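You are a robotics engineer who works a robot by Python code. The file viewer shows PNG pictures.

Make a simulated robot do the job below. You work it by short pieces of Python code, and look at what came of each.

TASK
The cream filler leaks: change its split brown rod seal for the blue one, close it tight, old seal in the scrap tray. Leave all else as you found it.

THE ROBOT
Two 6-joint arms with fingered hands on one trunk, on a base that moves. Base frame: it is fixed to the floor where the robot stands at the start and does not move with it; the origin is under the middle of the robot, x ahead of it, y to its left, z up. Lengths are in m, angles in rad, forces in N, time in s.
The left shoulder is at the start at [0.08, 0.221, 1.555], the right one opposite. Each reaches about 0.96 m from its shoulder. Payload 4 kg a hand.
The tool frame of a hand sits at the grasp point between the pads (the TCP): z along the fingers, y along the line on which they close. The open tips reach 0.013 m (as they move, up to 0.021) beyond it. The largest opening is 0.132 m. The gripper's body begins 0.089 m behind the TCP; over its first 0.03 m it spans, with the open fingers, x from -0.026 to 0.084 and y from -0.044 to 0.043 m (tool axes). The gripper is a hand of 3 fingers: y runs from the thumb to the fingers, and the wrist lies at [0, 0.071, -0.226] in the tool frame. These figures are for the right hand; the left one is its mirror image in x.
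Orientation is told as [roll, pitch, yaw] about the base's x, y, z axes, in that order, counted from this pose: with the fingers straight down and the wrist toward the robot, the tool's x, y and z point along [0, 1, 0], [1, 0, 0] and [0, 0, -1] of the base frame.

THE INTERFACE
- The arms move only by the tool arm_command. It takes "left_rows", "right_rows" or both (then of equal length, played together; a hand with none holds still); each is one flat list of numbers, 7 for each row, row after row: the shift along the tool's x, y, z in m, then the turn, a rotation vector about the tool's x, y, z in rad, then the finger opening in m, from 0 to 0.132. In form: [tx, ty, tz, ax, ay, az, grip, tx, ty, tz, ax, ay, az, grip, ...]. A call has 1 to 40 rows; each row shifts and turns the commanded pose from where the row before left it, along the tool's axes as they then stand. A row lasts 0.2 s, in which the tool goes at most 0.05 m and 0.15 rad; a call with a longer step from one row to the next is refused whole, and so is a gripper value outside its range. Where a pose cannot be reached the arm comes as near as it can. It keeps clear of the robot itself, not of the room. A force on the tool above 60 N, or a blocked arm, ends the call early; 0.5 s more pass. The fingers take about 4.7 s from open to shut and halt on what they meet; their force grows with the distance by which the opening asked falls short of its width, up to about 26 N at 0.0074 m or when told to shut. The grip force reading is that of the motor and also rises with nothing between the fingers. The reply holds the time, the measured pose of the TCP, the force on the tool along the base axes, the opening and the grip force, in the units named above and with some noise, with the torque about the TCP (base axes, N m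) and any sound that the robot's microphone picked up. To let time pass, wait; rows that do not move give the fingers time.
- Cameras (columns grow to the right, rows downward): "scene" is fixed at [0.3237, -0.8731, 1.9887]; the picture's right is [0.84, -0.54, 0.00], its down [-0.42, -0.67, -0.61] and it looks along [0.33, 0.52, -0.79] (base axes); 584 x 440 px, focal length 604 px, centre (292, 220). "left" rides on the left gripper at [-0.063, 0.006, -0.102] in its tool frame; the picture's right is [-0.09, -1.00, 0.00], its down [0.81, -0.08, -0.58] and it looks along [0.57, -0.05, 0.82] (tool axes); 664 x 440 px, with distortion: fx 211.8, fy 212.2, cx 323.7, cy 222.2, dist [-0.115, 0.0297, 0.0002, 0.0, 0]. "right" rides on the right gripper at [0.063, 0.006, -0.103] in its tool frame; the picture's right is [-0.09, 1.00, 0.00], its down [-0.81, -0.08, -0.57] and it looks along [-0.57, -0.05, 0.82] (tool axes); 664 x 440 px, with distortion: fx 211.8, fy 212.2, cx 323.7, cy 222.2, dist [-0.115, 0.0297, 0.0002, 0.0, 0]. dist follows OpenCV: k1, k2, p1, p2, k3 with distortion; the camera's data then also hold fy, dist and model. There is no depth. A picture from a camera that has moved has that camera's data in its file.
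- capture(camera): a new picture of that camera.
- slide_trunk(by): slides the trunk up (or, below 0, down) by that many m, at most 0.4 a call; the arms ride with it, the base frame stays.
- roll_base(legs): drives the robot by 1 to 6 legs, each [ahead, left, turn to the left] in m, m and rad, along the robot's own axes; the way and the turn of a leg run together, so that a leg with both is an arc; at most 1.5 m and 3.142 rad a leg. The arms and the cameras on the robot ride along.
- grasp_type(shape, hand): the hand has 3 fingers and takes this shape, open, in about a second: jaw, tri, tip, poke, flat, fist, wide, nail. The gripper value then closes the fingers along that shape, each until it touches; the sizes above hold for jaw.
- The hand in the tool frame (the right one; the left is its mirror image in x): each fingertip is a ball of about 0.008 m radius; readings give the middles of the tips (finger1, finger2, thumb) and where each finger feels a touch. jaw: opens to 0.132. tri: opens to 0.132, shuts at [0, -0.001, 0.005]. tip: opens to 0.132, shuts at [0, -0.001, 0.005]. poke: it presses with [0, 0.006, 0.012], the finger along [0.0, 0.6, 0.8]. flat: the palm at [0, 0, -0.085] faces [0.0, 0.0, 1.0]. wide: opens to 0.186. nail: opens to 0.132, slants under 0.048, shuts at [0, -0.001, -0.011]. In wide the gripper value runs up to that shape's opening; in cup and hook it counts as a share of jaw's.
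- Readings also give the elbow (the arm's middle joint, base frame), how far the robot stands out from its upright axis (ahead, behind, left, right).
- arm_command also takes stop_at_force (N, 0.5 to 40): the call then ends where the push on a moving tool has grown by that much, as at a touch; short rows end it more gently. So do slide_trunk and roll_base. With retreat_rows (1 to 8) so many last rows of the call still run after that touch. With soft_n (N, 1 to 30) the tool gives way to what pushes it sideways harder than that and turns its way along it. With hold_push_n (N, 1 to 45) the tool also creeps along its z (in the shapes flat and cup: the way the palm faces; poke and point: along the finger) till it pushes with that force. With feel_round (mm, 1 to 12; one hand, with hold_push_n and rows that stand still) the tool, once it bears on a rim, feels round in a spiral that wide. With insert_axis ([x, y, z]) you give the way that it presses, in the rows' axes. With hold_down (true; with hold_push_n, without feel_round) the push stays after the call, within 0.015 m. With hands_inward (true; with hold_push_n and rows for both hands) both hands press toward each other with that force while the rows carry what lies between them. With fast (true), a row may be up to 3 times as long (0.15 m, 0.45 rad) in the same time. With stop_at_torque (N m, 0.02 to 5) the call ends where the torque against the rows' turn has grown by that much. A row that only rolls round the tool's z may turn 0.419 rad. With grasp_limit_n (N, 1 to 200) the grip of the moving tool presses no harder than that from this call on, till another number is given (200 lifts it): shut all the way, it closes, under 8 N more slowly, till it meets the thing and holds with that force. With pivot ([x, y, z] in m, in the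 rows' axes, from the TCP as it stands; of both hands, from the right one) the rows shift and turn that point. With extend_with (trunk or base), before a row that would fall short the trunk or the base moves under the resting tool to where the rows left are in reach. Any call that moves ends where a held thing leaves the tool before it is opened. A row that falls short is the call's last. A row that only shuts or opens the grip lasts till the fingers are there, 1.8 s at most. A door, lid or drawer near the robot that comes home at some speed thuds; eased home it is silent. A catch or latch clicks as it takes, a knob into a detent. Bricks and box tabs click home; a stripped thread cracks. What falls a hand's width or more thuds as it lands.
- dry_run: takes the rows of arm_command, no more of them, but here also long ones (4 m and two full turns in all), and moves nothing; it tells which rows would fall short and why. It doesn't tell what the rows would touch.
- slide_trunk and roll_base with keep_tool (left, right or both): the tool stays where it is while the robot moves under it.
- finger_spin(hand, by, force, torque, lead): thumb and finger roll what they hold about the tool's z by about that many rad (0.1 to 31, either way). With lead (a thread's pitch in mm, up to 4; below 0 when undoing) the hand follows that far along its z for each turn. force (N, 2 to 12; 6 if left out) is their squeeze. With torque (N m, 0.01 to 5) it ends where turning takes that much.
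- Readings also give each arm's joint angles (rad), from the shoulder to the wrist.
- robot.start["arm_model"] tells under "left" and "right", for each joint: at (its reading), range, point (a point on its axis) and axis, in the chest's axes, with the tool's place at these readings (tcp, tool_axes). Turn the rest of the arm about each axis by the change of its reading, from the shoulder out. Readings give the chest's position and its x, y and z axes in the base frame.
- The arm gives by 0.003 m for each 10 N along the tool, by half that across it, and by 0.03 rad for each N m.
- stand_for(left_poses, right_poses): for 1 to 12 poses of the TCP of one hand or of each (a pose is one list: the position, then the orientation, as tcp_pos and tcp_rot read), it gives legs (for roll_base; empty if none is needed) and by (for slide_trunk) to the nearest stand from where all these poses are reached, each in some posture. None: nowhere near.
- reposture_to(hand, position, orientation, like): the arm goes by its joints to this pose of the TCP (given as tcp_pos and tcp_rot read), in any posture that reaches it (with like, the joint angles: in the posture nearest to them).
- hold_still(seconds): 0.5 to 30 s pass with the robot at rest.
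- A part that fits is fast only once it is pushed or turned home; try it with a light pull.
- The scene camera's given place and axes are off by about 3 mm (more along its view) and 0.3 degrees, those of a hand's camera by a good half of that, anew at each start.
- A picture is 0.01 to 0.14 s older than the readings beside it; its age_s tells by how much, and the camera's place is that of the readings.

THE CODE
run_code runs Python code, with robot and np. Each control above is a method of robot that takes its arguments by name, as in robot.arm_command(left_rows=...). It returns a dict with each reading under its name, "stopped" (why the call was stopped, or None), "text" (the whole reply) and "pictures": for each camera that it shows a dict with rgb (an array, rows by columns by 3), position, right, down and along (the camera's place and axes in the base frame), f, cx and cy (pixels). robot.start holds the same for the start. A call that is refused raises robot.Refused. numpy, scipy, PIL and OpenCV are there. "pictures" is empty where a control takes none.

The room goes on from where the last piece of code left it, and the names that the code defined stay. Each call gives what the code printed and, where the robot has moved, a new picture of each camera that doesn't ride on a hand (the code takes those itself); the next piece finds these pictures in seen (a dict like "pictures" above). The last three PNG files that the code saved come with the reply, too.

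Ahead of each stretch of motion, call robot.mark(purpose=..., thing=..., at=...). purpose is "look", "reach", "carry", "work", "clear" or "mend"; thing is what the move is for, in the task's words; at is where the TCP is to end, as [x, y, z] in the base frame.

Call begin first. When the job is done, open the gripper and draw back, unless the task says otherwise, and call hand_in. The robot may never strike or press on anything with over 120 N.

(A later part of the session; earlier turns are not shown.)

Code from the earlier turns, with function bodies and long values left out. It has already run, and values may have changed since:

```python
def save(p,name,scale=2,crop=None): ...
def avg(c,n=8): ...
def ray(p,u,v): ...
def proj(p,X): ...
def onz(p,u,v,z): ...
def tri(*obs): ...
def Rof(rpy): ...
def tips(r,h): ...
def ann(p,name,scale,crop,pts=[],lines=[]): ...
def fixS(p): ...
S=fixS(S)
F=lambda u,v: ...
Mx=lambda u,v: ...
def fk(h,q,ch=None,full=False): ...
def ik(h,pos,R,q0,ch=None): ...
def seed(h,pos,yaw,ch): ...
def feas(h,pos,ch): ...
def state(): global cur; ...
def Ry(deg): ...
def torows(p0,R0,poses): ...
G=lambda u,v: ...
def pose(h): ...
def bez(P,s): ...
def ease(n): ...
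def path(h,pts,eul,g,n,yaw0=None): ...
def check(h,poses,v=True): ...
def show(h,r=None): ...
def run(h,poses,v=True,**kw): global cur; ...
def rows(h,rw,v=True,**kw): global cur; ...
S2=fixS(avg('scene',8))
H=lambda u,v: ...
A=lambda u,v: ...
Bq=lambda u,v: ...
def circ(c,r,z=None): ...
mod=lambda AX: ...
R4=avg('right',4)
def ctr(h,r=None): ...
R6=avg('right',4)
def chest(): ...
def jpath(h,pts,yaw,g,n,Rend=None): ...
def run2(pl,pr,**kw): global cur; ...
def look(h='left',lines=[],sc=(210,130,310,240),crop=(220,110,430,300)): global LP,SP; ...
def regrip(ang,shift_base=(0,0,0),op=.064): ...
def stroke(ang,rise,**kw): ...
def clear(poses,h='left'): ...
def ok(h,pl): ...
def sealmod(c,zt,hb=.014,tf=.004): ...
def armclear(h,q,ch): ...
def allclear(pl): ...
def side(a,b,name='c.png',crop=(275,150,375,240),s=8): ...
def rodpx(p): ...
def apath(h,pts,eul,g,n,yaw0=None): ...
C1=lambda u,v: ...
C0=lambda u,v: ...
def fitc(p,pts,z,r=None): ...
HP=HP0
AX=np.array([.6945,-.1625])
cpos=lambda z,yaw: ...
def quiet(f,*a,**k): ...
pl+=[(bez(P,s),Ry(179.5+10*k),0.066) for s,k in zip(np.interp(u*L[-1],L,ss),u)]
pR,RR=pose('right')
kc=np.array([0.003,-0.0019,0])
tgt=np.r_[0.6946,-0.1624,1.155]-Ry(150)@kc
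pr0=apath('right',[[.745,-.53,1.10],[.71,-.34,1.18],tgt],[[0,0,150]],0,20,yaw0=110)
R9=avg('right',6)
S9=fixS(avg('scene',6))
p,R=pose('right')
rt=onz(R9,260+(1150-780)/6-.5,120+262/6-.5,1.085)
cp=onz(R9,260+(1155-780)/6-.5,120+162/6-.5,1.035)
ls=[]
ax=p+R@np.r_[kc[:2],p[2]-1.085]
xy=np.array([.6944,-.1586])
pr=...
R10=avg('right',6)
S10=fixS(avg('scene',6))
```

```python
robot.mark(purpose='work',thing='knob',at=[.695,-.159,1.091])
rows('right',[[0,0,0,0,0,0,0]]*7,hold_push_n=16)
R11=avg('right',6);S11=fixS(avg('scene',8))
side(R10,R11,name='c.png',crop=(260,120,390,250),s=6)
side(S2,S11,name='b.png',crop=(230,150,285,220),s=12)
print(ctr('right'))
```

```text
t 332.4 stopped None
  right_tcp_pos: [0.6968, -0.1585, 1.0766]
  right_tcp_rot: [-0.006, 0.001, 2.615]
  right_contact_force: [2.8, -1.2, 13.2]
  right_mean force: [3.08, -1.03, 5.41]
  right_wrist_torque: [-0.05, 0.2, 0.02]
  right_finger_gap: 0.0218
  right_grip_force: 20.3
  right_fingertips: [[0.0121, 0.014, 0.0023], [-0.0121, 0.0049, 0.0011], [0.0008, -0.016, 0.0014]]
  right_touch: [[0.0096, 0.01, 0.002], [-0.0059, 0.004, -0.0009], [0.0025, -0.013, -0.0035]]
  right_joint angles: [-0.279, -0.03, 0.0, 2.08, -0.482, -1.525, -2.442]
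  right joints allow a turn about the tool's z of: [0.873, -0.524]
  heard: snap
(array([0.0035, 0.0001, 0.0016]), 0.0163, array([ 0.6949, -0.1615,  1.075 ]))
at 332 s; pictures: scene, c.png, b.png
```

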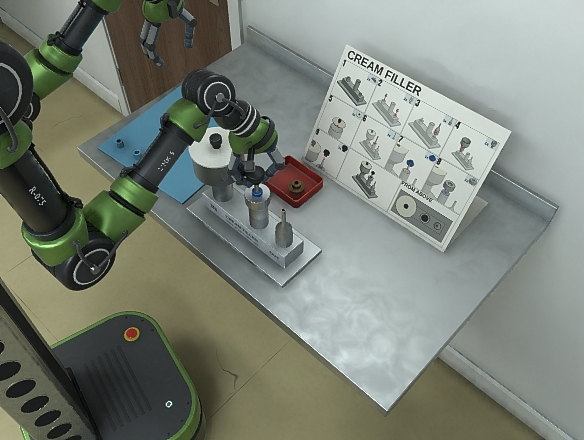

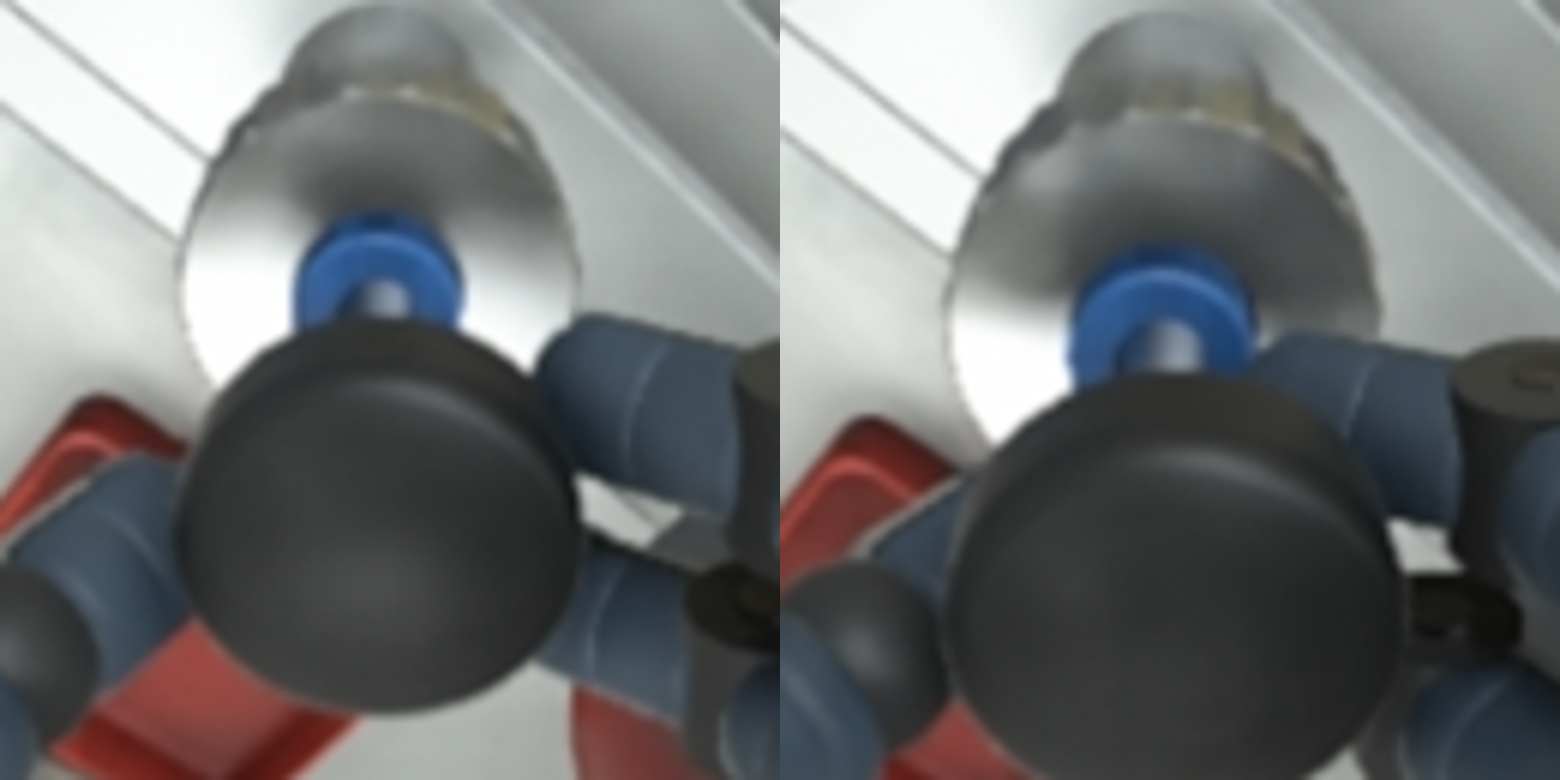

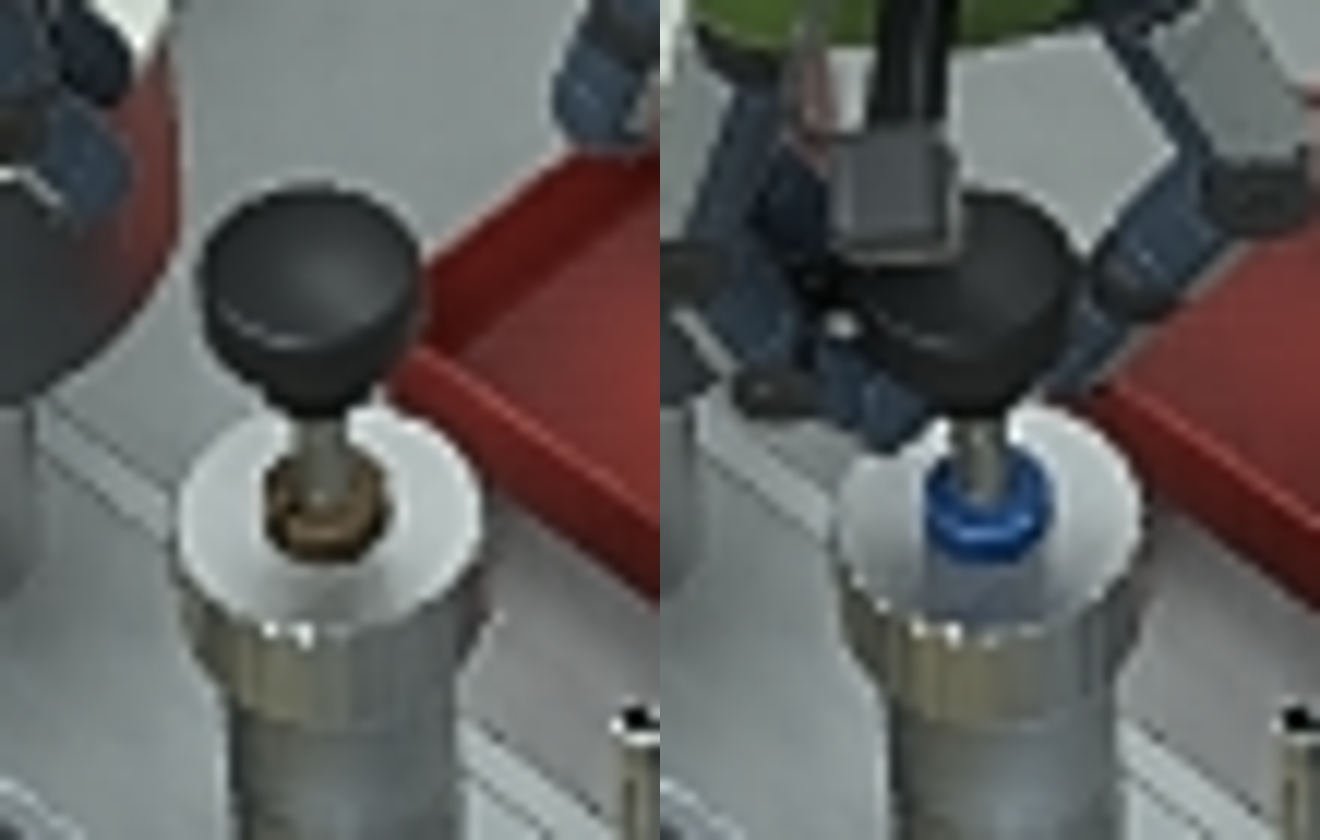

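```python
robot.mark(purpose='work',thing='knob',at=[.696,-.159,1.088])
rows('right',[[0,0,-.003,0,0,0,0]]*4+[[0,0,-.002,0,0,0,0]]+[[0,0,0,0,0,0,0]]*3)
R12=avg('right',6);S12=fixS(avg('scene',8))
side(R11,R12,name='c.png',crop=(260,120,390,250),s=6)
side(S11,S12,name='b.png',crop=(230,150,285,220),s=12)
print(ctr('right'))
```

```text
t 334.2 stopped None
  right_tcp_pos: [0.696, -0.1592, 1.0827]
  right_tcp_rot: [-0.003, -0.007, 2.616]
  right_contact_force: [4.6, 0.1, -4.3]
  right_mean force: [3.92, -0.32, -4.75]
  right_wrist_torque: [0.03, 0.16, 0.02]
  right_finger_gap: 0.0202
  right_grip_force: 19.9
  right_fingertips: [[0.0127, 0.0154, 0.0028], [-0.0118, 0.006, 0.0021], [0.0001, -0.016, 0.0019]]
  right_touch: [[0.0098, 0.0104, 0.0033], [-0.0066, 0.009, -0.0055], [0.0015, -0.0153, -0.0054]]
  right_joint angles: [-0.279, -0.024, 0.0, 2.098, -0.478, -1.552, -2.456]
  right joints allow a turn about the tool's z of: [0.698, -0.524]
(array([0.0044, 0.0005, 0.0023]), 0.0171, array([ 0.6934, -0.1627,  1.0804]))
at 334 s; pictures: scene, c.png, b.png
```

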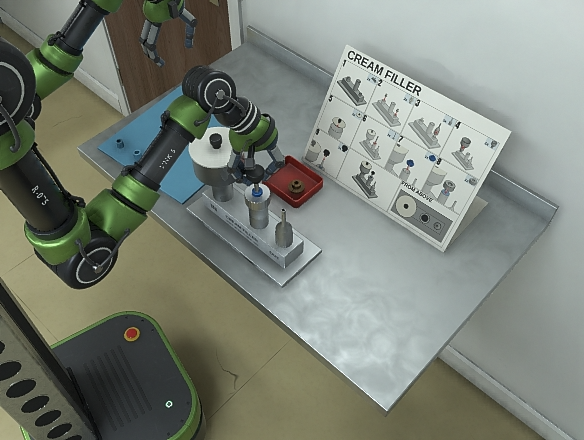

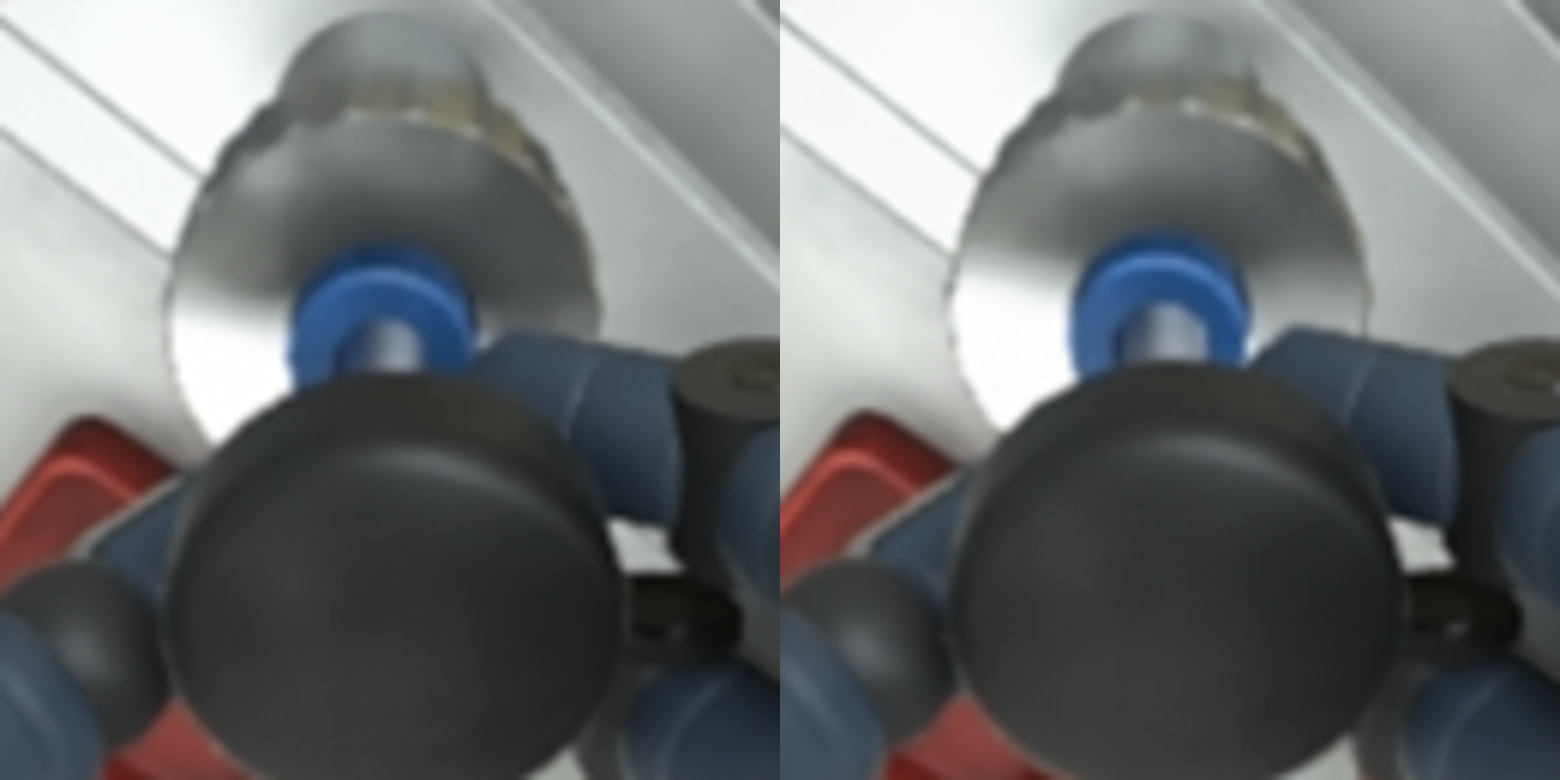

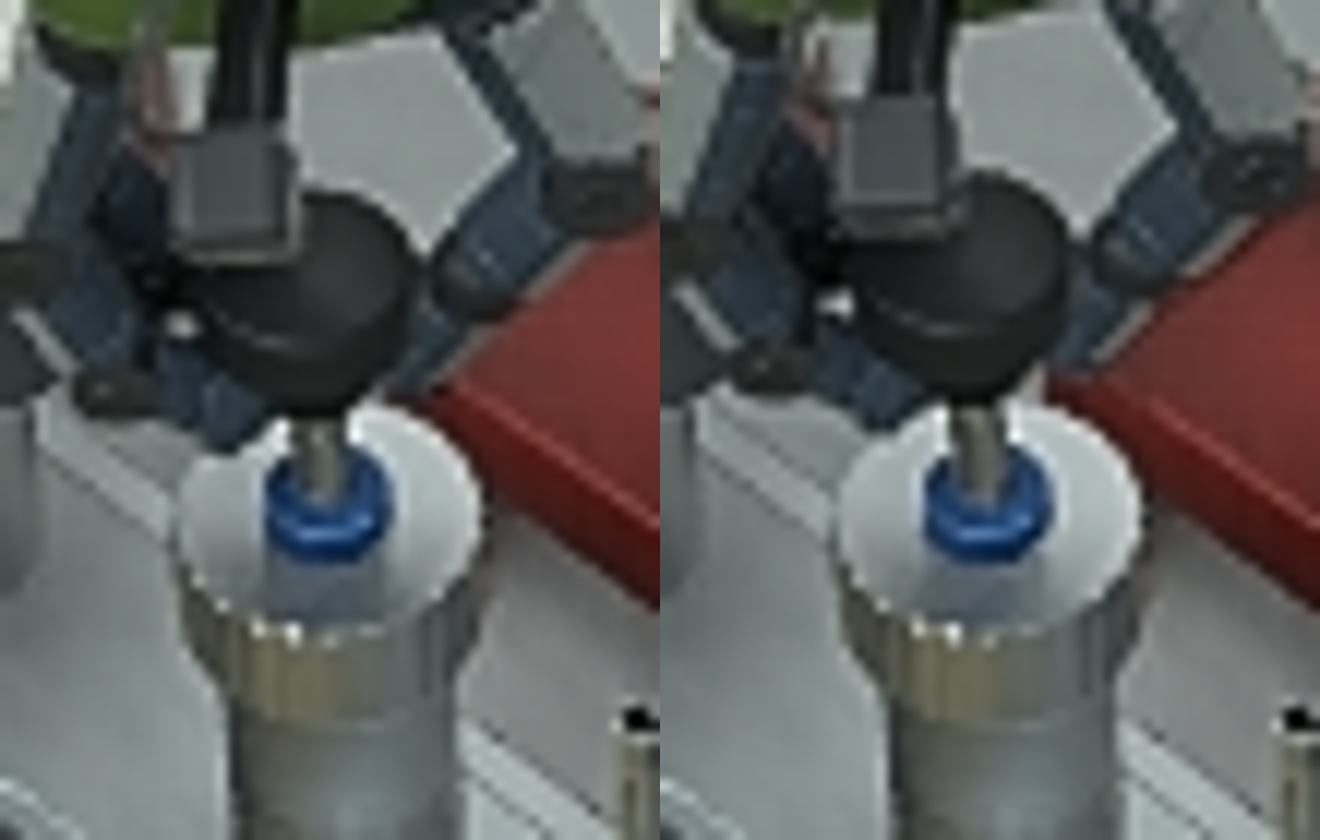

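```python
robot.mark(purpose='work',thing='knob',at=[.696,-.159,1.077])
rows('right',[[0,0,.003,0,0,0,0]]*4+[[0,0,.001,0,0,0,0]],stop_at_force=18)
R13=avg('right',6);S13=fixS(avg('scene',8))
side(R11,R13,name='c.png',crop=(260,120,390,250),s=6)
side(S2,S13,name='b.png',crop=(230,150,285,220),s=12)
p,R=pose('right')
pr=[(p,R,0.06)]+[(np.r_[p[:2],z],R,0.06) for z in [1.085,1.10,1.12,1.14]]
print(clear(pr,'right'))
print(HP[:3],len(HP))
```

```text
t 335.5 stopped None
  right_tcp_pos: [0.6968, -0.1591, 1.0775]
  right_tcp_rot: [-0.005, 0.001, 2.616]
  right_contact_force: [3.2, -0.3, 8.3]
  right_wrist_torque: [-0.01, 0.16, 0.01]
  right_finger_gap: 0.0204
  right_grip_force: 19.8
  right_fingertips: [[0.0127, 0.0154, 0.0028], [-0.0118, 0.006, 0.0021], [-0.0001, -0.017, 0.0011]]
  right_touch: [[0.0099, 0.0107, 0.0033], [-0.0046, 0.0035, 0.0006], [0.0018, -0.013, -0.0053]]
  right_joint angles: [-0.278, -0.03, 0.0, 2.084, -0.478, -1.527, -2.445]
  right joints allow a turn about the tool's z of: [0.873, -0.524]
{'hopper': np.float64(0.003), 'lidknob': np.float64(0.043), 'rod': np.float64(0.018), 'nozzle': np.float64(0.018)}
[[-0.028  0.05   0.016]
 [-0.028 -0.05   0.016]
 [-0.028  0.     0.016]] 16
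at 335 s; pictures: scene, c.png, b.png
```

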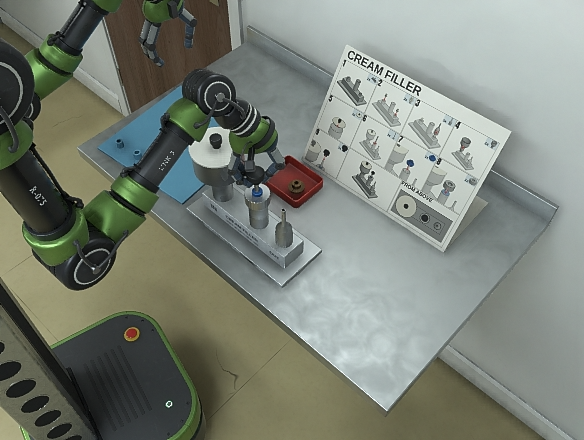

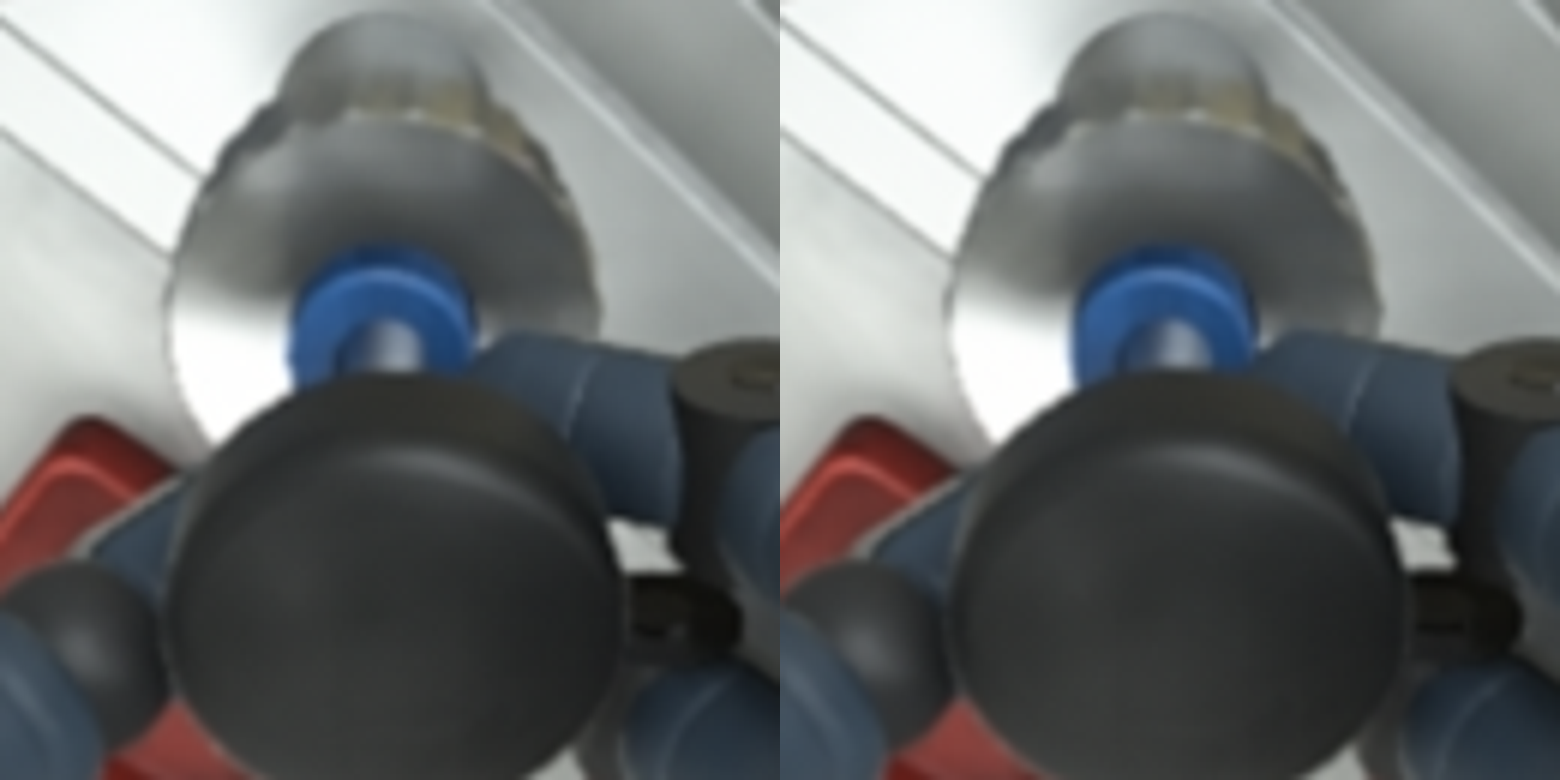

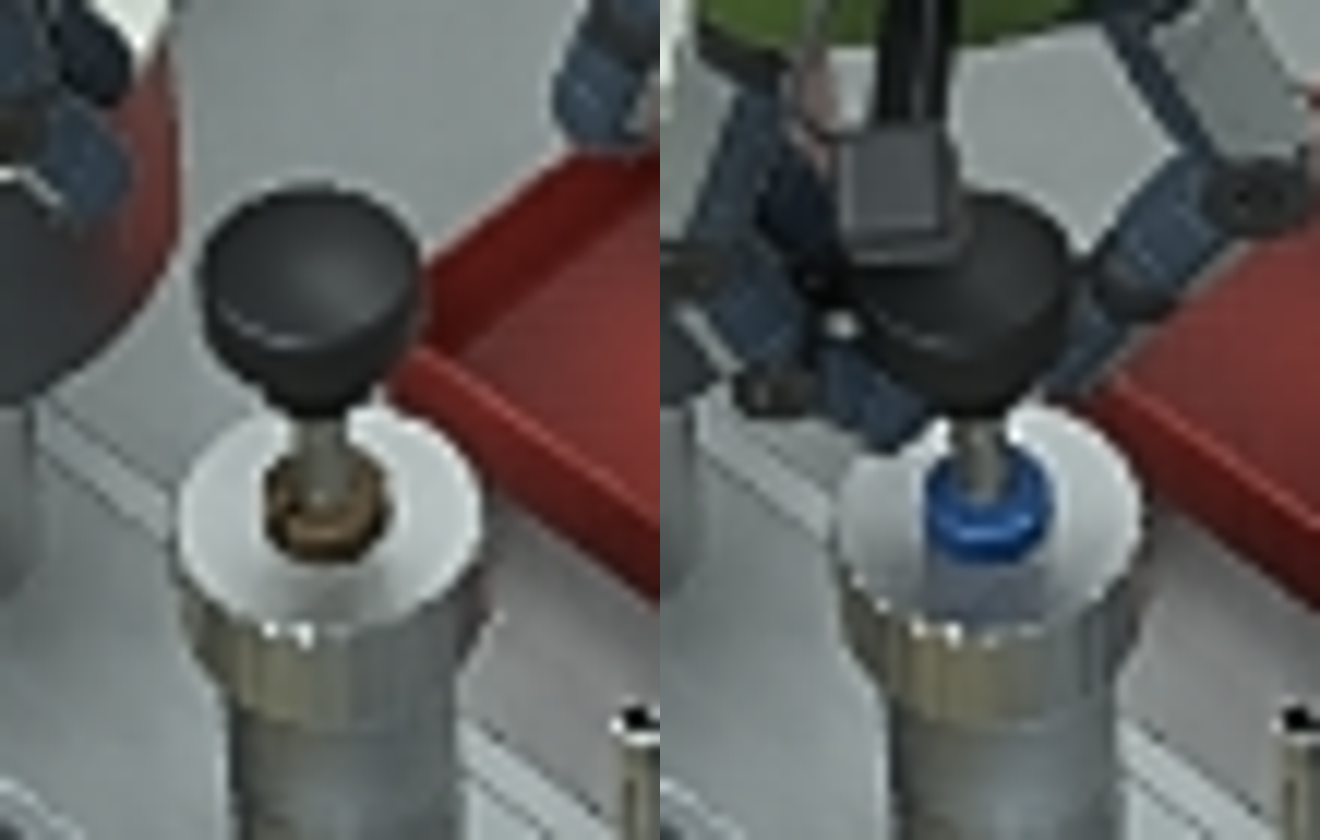

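```python
p,R=pose('right')
xy=np.array([.6958,-.1595])
pr=[(p+[0,0,.002],R,0.055)]+[(np.r_[xy,z],R,0.055) for z in [1.085,1.097,1.113,1.133]]
P=[np.r_[xy,1.133],np.r_[xy,1.19],[.69,-.20,1.235]]
pr+=[(bez(P,s),Ry(150-10*s),0.055+.015*s) for s in [.22,.46,.68,.85,.96,1]]
print(clear(pr,'right'))
if ok('right',pr):
    robot.mark(purpose='clear',thing='knob',at=[.69,-.20,1.235])
    run('right',pr)
    R14=avg('right',6);S14=fixS(avg('scene',10))
    save(R14,'a.png',4,(200,60,450,280))
    side(S2,S14,name='b.png',crop=(230,150,285,220),s=12)
    side(S,S14,name='c.png',crop=(80,70,340,300),s=3)
```

```text
{'hopper': np.float64(0.003), 'lidknob': np.float64(0.043), 'rod': np.float64(0.018), 'nozzle': np.float64(0.02)}
t 338.2 stopped None
  right_tcp_pos: [0.6894, -0.2001, 1.2317]
  right_tcp_rot: [0.001, -0.002, 2.453]
  right_contact_force: [0.2, -0.5, 0.4]
  right_wrist_torque: [-0.02, 0.0, -0.03]
  right_finger_gap: 0.0683
  right_grip_force: 0.1
  right_fingertips: [[0.0112, 0.0423, 0.0043], [-0.0121, 0.042, 0.005], [0.0001, -0.0436, 0.0041]]
  right_joint angles: [-0.195, 0.213, 0.0, 2.332, -0.576, -1.988, -2.646]
  right joints allow a turn about the tool's z of: [0.0, -0.524]
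at 338 s; pictures: scene, a.png, b.png, c.png
```

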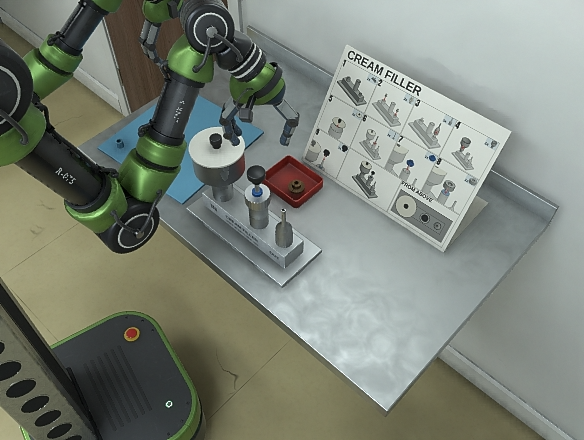

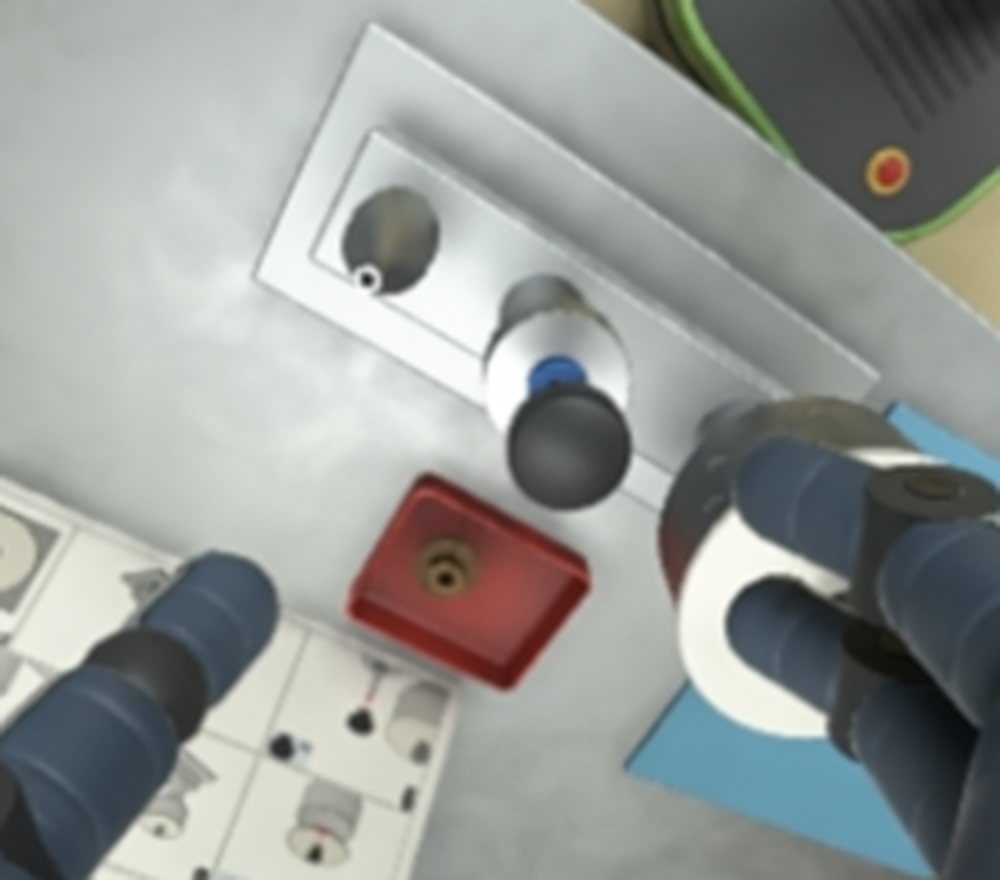

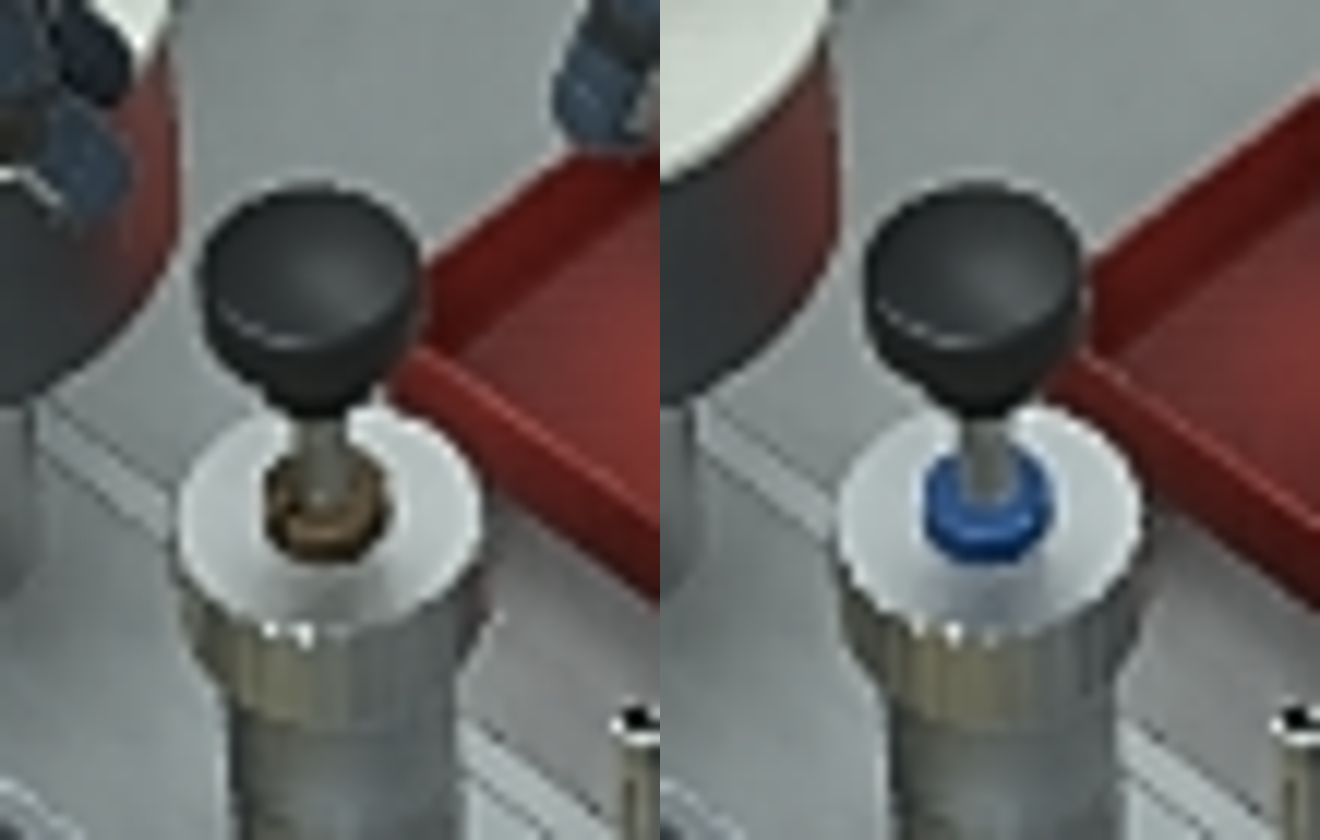

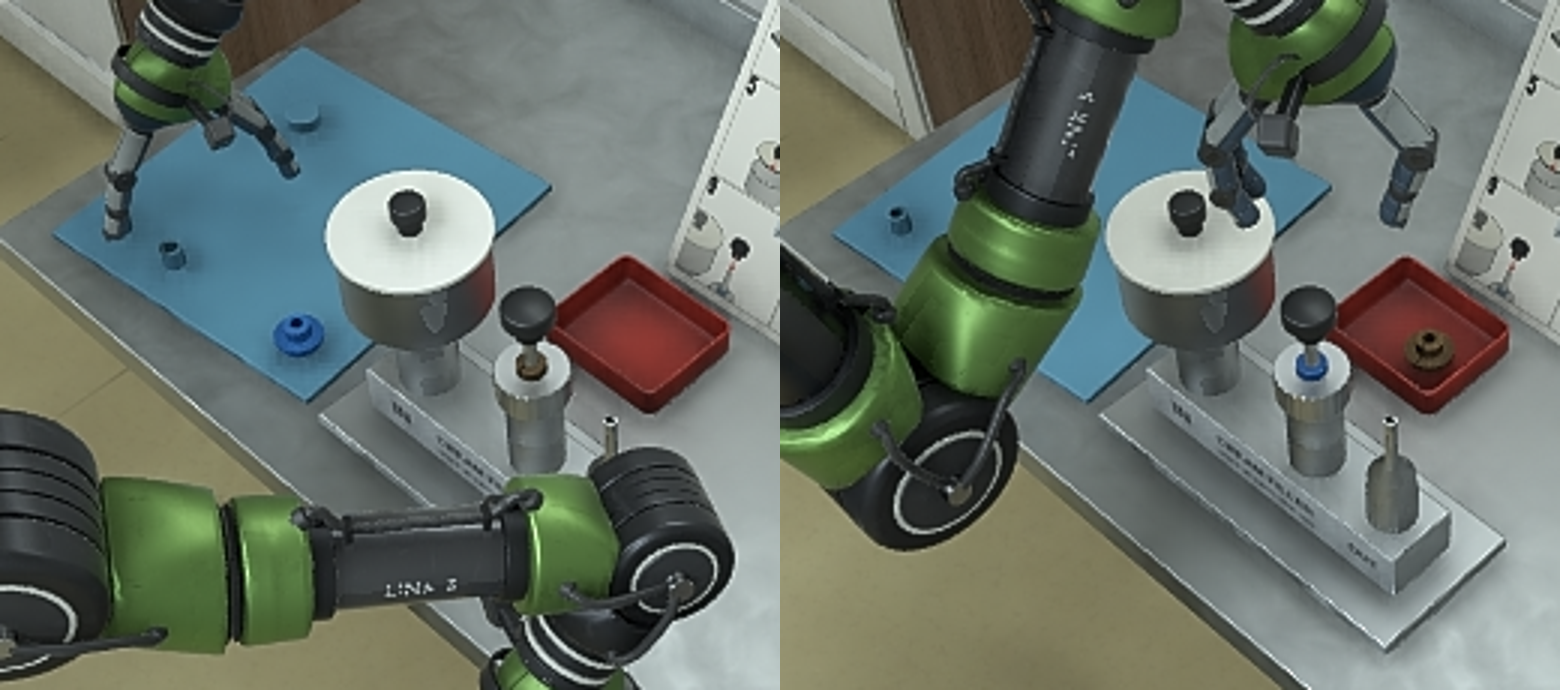

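Request:
hand_in()

```text
Handed in.
```

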